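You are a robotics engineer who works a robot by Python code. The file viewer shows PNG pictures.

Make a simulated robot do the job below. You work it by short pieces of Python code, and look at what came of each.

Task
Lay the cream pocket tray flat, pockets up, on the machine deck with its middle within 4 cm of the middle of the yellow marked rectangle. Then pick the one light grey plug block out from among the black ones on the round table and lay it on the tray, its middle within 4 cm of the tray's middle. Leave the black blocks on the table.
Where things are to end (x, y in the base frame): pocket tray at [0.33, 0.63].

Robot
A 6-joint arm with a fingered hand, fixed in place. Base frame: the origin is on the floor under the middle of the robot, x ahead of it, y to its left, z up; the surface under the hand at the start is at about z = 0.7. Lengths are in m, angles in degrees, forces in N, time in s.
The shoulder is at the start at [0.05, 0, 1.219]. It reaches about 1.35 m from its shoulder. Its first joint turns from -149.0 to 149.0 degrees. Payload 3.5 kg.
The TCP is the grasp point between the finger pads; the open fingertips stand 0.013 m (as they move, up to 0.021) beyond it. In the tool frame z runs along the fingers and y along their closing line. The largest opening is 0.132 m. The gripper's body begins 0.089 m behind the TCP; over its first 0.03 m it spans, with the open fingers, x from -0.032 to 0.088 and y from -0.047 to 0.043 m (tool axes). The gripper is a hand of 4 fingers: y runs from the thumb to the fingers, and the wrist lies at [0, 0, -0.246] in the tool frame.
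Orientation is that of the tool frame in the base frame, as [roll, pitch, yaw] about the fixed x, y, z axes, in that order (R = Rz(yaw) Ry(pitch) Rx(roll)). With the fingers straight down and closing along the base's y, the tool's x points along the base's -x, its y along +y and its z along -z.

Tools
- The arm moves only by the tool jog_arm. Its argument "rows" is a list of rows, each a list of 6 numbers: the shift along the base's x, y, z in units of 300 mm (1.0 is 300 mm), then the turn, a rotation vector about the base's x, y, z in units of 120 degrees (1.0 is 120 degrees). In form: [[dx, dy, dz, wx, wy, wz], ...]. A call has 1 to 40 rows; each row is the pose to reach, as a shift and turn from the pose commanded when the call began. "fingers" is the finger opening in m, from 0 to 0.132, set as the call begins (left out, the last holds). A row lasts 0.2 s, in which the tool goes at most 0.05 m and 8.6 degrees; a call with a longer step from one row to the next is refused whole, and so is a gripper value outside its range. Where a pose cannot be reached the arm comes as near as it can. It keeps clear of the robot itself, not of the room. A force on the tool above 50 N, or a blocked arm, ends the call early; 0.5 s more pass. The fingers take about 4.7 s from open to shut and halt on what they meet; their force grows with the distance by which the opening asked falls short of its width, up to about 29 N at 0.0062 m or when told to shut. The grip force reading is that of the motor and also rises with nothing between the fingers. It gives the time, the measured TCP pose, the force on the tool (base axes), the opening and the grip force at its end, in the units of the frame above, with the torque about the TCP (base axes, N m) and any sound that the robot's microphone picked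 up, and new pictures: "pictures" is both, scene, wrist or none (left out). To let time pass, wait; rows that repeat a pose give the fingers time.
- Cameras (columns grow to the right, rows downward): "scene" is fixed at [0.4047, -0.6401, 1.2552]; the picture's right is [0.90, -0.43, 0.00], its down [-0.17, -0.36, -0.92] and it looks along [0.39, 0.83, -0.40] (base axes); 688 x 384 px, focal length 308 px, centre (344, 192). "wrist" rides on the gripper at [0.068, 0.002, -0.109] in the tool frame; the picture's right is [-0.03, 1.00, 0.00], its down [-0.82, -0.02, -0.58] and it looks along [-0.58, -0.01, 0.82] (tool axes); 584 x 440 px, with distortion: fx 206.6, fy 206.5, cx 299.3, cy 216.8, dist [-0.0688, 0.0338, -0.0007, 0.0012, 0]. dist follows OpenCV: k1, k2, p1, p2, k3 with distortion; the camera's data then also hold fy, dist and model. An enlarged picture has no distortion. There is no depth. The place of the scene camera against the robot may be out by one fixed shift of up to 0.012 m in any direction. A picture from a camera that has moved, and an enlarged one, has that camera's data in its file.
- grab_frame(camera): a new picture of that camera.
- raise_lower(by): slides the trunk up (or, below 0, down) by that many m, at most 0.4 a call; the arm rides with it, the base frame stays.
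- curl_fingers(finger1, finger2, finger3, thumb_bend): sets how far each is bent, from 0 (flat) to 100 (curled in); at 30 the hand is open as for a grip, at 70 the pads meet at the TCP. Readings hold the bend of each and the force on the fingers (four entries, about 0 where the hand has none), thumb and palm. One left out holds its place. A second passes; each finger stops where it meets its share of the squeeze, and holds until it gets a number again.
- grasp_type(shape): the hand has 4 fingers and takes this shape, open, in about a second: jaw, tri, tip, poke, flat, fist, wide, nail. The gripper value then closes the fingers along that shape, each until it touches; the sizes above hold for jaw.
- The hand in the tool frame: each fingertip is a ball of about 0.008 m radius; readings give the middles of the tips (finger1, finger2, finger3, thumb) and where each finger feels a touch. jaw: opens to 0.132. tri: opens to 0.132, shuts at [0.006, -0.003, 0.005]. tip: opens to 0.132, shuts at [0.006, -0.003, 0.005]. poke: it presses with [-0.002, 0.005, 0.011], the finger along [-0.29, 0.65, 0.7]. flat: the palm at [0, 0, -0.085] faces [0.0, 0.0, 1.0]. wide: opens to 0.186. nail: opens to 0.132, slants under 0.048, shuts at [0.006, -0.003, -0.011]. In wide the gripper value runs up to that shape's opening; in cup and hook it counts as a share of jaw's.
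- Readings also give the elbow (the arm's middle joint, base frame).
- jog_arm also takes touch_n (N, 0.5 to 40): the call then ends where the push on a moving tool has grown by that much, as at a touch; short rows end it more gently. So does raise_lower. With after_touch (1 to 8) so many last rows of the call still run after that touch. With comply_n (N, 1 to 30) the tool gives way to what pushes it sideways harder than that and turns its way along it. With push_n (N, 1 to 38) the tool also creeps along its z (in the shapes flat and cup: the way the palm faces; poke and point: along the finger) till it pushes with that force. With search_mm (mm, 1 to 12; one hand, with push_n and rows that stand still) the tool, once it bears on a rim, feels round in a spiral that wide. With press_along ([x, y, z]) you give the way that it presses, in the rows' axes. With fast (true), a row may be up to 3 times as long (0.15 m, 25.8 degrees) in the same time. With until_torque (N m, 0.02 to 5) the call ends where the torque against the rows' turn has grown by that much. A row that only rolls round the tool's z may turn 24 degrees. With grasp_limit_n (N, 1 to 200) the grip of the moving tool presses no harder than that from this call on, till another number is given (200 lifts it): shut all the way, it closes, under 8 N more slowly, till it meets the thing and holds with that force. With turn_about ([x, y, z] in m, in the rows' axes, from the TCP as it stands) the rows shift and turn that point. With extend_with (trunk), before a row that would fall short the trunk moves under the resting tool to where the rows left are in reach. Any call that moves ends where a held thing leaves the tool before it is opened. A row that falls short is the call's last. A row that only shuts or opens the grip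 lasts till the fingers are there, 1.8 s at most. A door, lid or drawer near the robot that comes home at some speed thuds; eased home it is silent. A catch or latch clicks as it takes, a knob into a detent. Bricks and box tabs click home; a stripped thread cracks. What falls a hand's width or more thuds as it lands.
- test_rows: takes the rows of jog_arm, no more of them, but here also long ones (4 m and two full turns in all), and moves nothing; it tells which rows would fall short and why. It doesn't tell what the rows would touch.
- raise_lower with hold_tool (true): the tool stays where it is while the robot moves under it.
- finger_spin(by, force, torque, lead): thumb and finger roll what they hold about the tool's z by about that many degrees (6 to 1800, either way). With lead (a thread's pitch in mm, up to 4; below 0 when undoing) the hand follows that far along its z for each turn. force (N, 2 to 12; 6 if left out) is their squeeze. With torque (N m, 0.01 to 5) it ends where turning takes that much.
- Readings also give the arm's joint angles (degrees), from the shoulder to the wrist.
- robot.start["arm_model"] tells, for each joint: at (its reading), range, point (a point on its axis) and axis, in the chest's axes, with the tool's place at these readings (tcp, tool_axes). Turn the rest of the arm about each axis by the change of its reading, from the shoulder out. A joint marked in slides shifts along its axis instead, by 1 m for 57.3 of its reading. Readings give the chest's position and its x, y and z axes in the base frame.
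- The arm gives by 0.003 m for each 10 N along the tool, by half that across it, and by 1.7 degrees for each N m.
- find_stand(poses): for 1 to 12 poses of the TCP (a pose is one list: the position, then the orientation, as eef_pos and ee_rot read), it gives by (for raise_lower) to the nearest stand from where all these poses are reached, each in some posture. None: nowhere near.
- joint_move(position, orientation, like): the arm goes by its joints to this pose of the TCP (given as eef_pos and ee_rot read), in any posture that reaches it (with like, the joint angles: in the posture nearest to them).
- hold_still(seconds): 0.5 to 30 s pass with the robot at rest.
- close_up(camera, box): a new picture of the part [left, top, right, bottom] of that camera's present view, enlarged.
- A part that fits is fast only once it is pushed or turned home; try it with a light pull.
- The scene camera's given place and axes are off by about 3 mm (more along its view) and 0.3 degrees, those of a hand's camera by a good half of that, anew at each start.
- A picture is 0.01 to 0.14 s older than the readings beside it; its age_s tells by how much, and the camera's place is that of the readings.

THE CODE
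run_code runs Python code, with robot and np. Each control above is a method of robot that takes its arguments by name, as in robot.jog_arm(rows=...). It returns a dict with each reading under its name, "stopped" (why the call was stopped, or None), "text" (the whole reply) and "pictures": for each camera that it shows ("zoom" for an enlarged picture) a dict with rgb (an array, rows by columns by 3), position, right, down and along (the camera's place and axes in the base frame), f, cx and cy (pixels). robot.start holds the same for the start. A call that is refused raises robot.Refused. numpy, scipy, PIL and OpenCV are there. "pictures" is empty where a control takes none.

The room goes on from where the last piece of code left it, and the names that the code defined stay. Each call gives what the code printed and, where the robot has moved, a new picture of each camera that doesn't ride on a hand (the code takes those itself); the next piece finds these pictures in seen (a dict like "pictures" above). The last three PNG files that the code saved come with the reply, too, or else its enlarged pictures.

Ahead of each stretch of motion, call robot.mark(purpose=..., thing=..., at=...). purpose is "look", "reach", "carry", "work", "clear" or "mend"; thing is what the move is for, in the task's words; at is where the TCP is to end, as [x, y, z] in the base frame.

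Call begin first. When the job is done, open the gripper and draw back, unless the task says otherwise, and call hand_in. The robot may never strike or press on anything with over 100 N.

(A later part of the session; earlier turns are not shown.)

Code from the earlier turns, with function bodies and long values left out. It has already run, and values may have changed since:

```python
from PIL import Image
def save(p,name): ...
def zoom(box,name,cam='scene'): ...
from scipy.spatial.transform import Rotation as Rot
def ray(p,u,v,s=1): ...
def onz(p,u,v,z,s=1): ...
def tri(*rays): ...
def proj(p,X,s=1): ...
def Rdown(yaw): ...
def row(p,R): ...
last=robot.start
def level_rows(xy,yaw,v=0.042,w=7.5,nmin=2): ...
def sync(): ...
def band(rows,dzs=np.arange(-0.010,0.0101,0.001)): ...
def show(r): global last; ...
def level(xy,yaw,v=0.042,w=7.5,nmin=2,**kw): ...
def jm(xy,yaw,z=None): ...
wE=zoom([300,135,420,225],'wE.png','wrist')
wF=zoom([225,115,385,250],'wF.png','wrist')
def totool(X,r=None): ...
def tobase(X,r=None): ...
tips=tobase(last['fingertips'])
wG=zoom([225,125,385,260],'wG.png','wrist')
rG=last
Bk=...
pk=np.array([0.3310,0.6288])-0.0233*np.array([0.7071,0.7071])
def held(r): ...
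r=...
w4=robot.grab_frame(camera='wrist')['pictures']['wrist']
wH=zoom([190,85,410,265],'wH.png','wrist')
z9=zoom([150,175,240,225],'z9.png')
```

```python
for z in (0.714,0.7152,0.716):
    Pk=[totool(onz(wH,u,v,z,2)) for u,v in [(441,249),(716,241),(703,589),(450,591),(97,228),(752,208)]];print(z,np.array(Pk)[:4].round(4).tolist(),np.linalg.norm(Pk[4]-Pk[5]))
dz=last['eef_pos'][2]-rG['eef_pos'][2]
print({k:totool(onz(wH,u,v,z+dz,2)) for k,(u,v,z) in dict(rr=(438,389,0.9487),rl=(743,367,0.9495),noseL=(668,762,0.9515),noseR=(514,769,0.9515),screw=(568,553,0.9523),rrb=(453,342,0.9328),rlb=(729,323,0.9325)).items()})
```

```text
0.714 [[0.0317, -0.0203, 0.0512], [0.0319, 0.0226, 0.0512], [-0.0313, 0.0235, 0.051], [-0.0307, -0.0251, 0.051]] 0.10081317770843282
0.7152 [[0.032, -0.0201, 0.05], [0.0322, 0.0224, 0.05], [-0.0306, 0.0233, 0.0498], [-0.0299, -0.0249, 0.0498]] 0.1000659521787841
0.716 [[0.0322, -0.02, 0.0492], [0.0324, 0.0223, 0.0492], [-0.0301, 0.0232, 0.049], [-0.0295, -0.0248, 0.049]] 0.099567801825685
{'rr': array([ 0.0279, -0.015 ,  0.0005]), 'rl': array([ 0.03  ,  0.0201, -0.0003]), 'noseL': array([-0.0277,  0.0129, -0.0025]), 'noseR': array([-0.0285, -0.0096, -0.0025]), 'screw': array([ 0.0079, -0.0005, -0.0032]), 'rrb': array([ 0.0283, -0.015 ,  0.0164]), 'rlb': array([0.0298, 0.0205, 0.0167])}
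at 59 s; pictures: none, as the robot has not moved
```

```python
r=robot.raise_lower(by=float(0.7265-last['eef_pos'][2]),touch_n=3); show(r); print(r['moment'])
wI=zoom([190,100,410,280],'wI.png','wrist')
z9=zoom([165,185,225,219],'z9.png')
```

```text
{'stopped': 'the force on the tool changed by as much as was asked; the commanded pose is now the measured one', 'clock': 62.3, 'eef_pos': [0.3145, 0.6114, 0.7269], 'ee_rot': [-179.9, -0.3, -45.1], 'contact_force': [0.0, 0.7, -0.3], 'finger_gap': 0.0313, 'grip_force': 7.1, 'finger forces': [7.0, 2.7, 3.4, 0.0, 5.7, 0.0], 'joint angles': [-66.8, 0.0, 5.3, 5.3, -0.3, -90.0, -158.1], 'trunk travel left (down, up)': [-0.639, 0.331]}
  >> touch: [[0.0187, 0.0186, 0.0051], [-0.0195, 0.0121, 0.0039], [-0.0179, -0.0155, 0.0051], [0.0178, -0.0171, 0.0055]]
  >> stopped: the force on the tool changed by as much as was asked; the commanded pose is now the measured one
[-0.03, 0.02, 0.0]
at 62 s; pictures: scene, wI.png, z9.png
```

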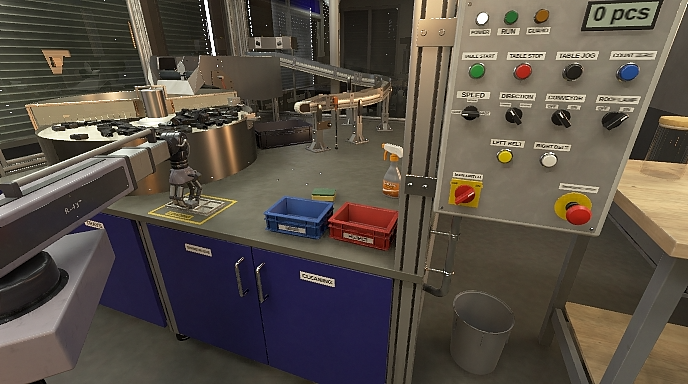

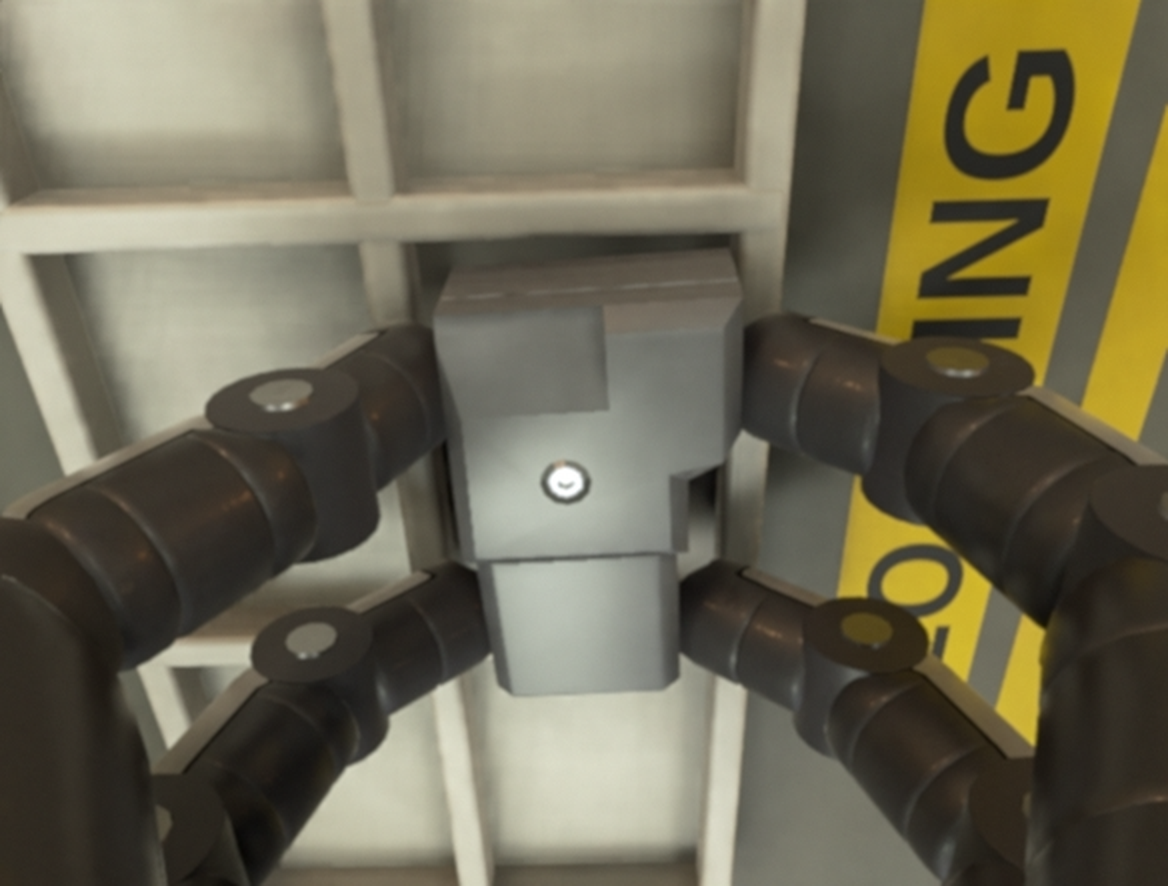

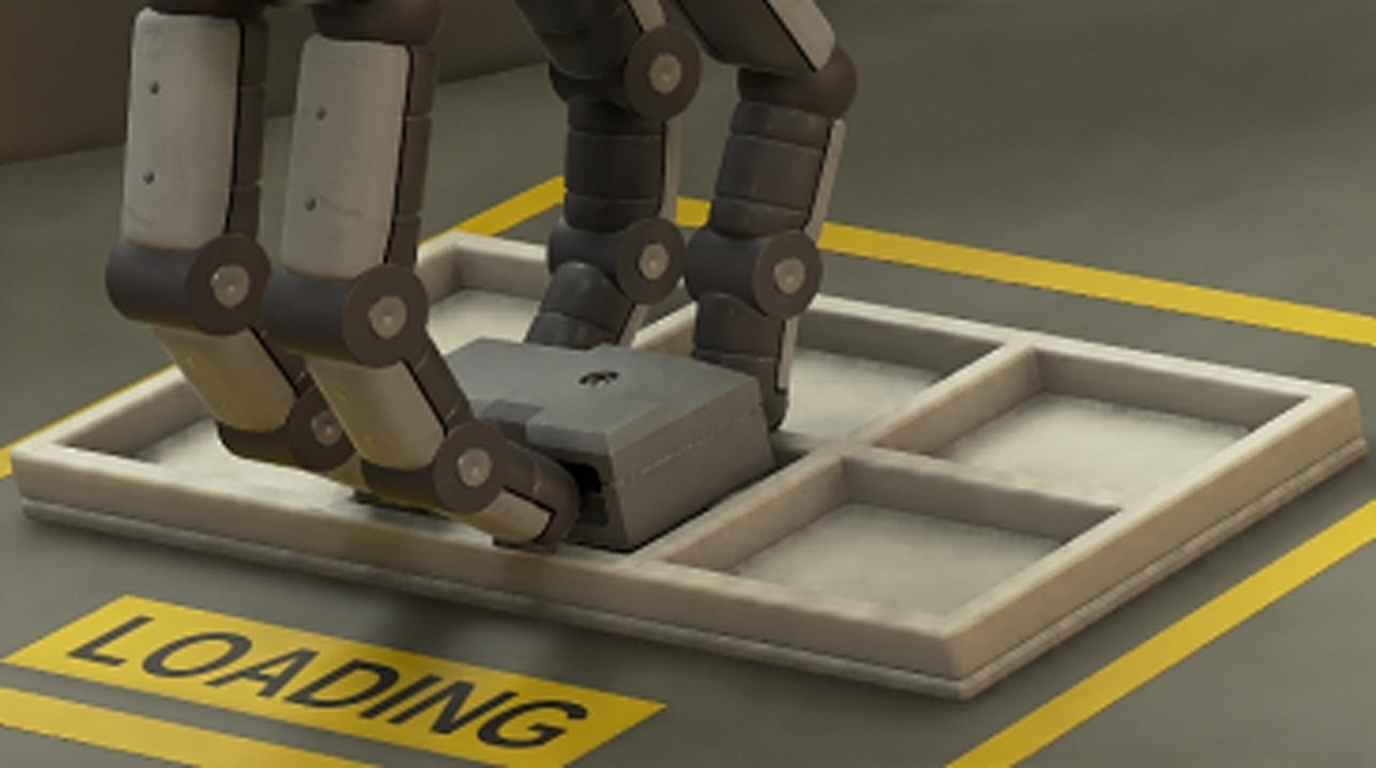

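```python
robot.mark(purpose='clear',thing='light grey plug block',at=[0.3145,0.612,0.89])
r=robot.jog_arm(rows=[[0]*6]*2,fingers=0.052); show(r)
if r['finger_gap']>0.042:
    r=robot.raise_lower(by=0.165); show(r)
wJ=zoom([190,10,400,215],'wJ.png','wrist')
z9=zoom([140,180,250,240],'z9.png')
a=zoom([20,80,280,230],'a.png')
```

```text
{'stopped': None, 'clock': 64.0, 'eef_pos': [0.3149, 0.6118, 0.7271], 'ee_rot': [-179.6, -0.1, -45.2], 'contact_force': [0.9, 0.1, 4.0], 'finger_gap': 0.0543, 'grip_force': 0.0, 'finger forces': [0.1, 0.0, 4.3, 0.0, 0.7, 0.0], 'joint angles': [-66.7, 0.0, 5.3, 5.3, -0.2, -89.7, -158.2], 'trunk travel left (down, up)': [-0.639, 0.331]}
  >> mean force: [-0.21, -0.07, 1.68]
  >> touch: [-, -, [-0.0192, -0.0404, 0.0135], [0.0176, -0.0273, 0.0046]]
  >> joints allow a turn about the tool's z of: [330.0, -10.0]
{'stopped': None, 'clock': 66.5, 'eef_pos': [0.3146, 0.6126, 0.893], 'ee_rot': [-179.9, -0.2, -45.1], 'contact_force': [-0.3, 0.3, 0.2], 'finger_gap': 0.0521, 'grip_force': 0.1, 'finger forces': [0.2, 0.0, 0.0, 0.0, 0.0, 0.0], 'joint angles': [-66.7, 0.0, 5.3, 5.3, -0.3, -90.0, -158.2], 'trunk travel left (down, up)': [-0.804, 0.166]}
at 66 s; pictures: scene, wJ.png, z9.png, a.png
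```

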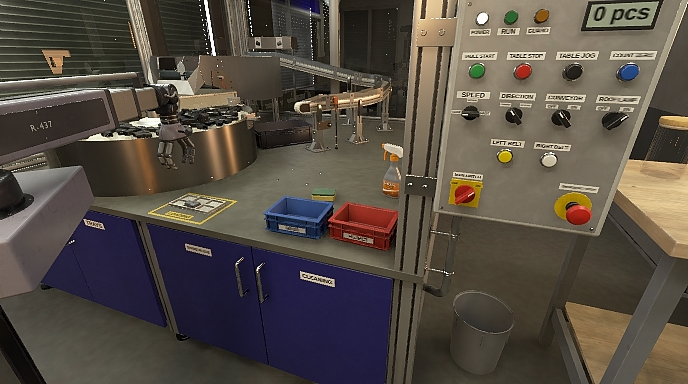

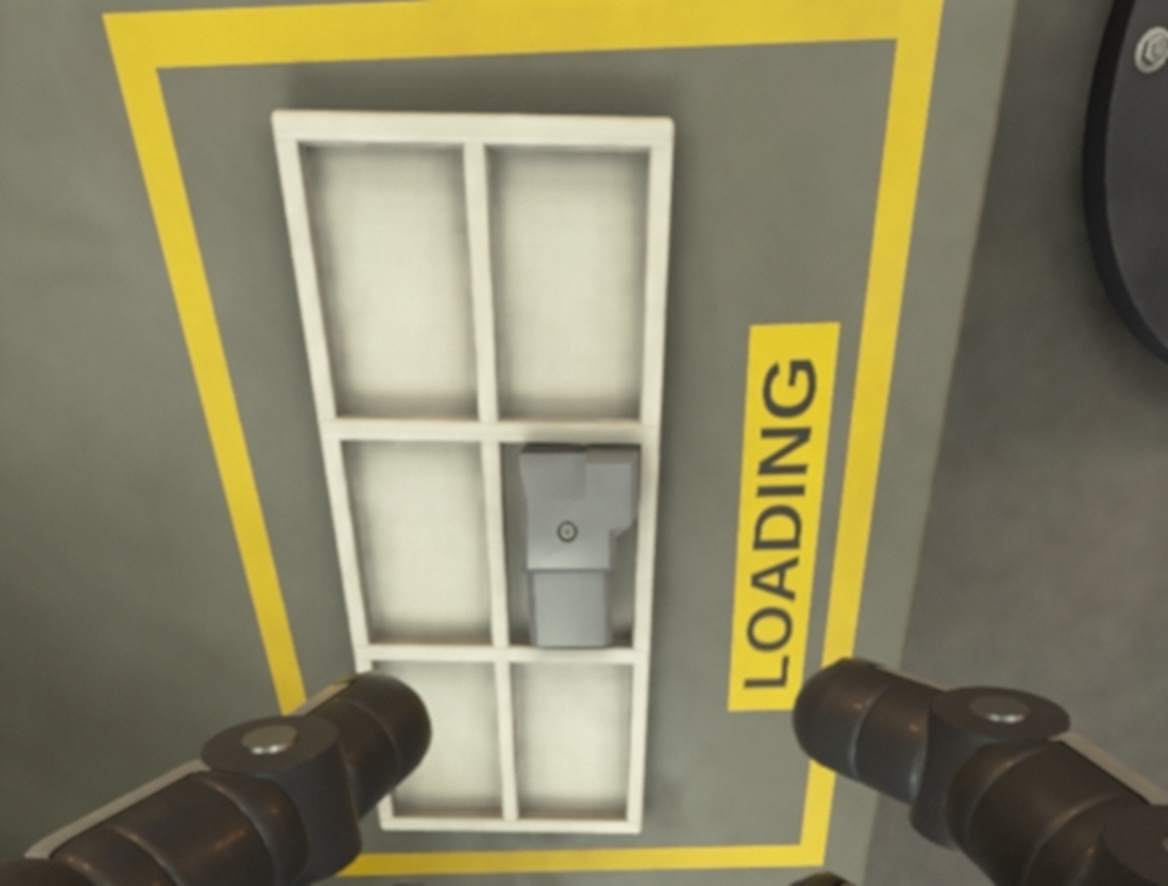

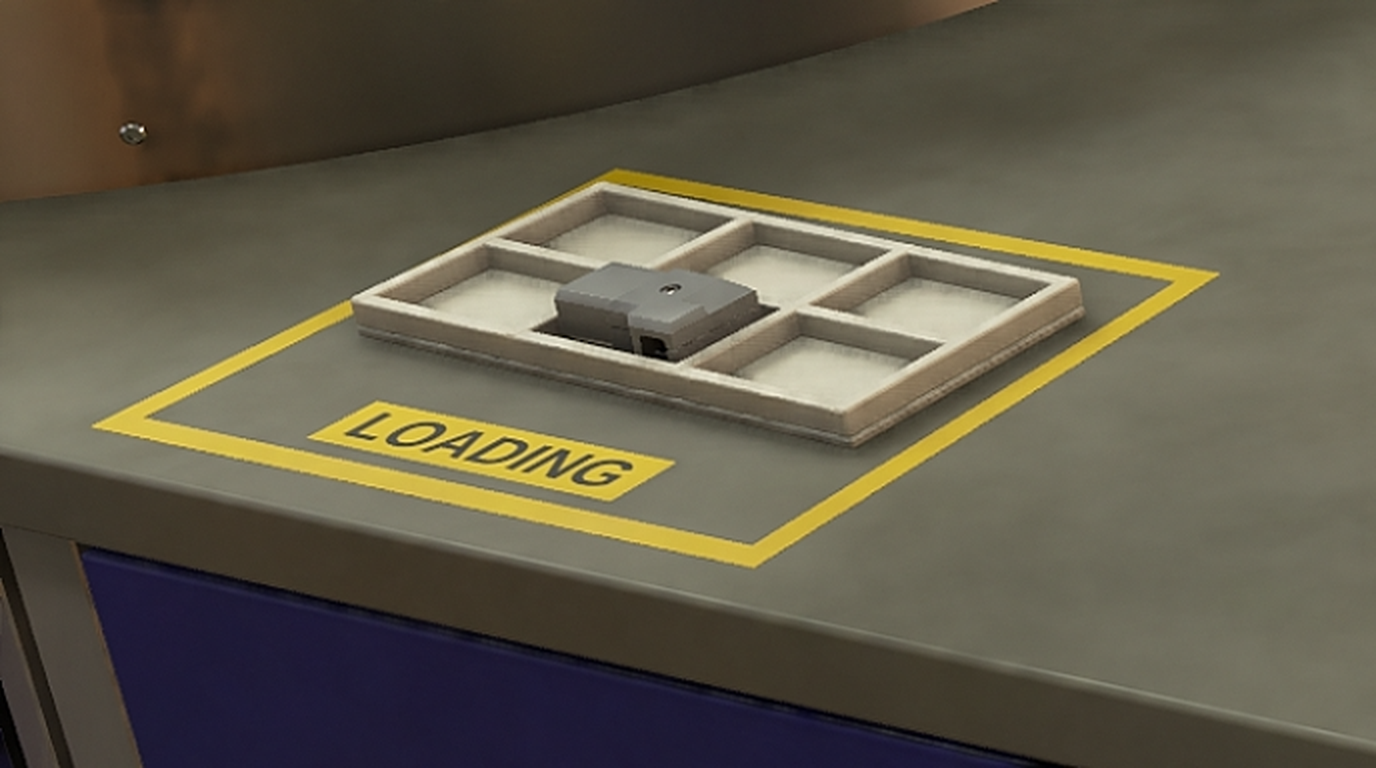

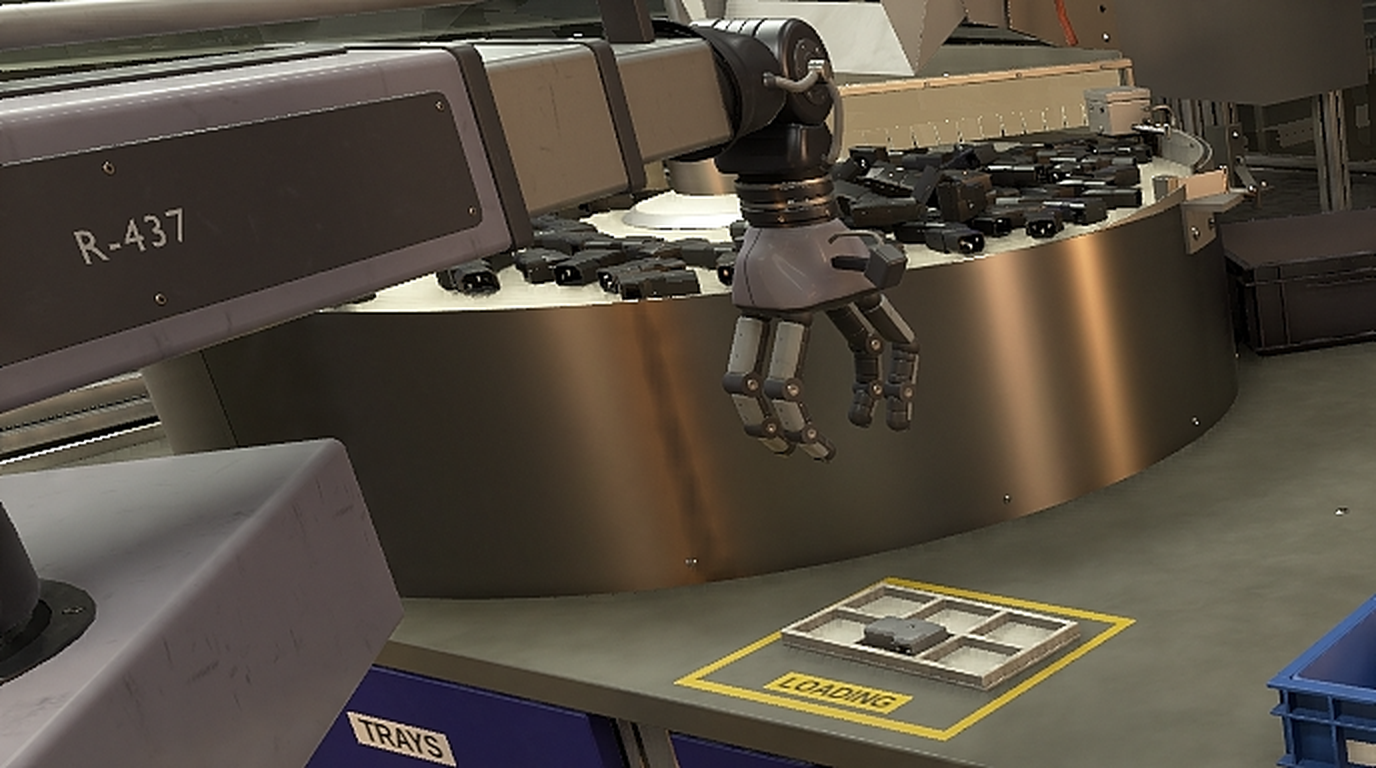

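```python
Ts=np.array([onz(z9,u,v,0.7145,2) for u,v in [(352,298),(603,182),(1079,279),(848,412)]]).mean(0)
Rs=np.array([onz(z9,u,v,0.700,2) for u,v in [(92,427),(616,168),(1220,273),(754,568)]]).mean(0)
Tw=np.array([onz(wJ,u,v,0.715,2) for u,v in [(272,110),(674,118),(641,832),(382,828)]]).mean(0)
Bw=np.array([onz(wJ,u,v,0.722,2) for u,v in [(520,452),(639,449),(611,646),(532,646)]]).mean(0)
print('scene tray',Ts,'rect',Rs,np.linalg.norm((Ts-Rs)[:2]));print('wrist tray',Tw,np.linalg.norm(Tw[:2]-[0.33,0.63]),'block',Bw,np.linalg.norm((Bw-Tw)[:2]))
print('screw',tri(ray(z9,671,288,2),ray(wJ,567,531,2)))
```

```text
scene tray [0.347  0.6361 0.7145] rect [0.3326 0.6285 0.7   ] 0.016254764403694943
wrist tray [0.3405 0.6365 0.715 ] 0.012295020962594721 block [0.3222 0.6189 0.722 ] 0.025331804872402195
screw (array([0.3321, 0.6145, 0.727 ]), [0.0028, 0.0028])
at 66 s; pictures: none, as the robot has not moved
```

Request:
hand_in()

```text
Handed in.
```

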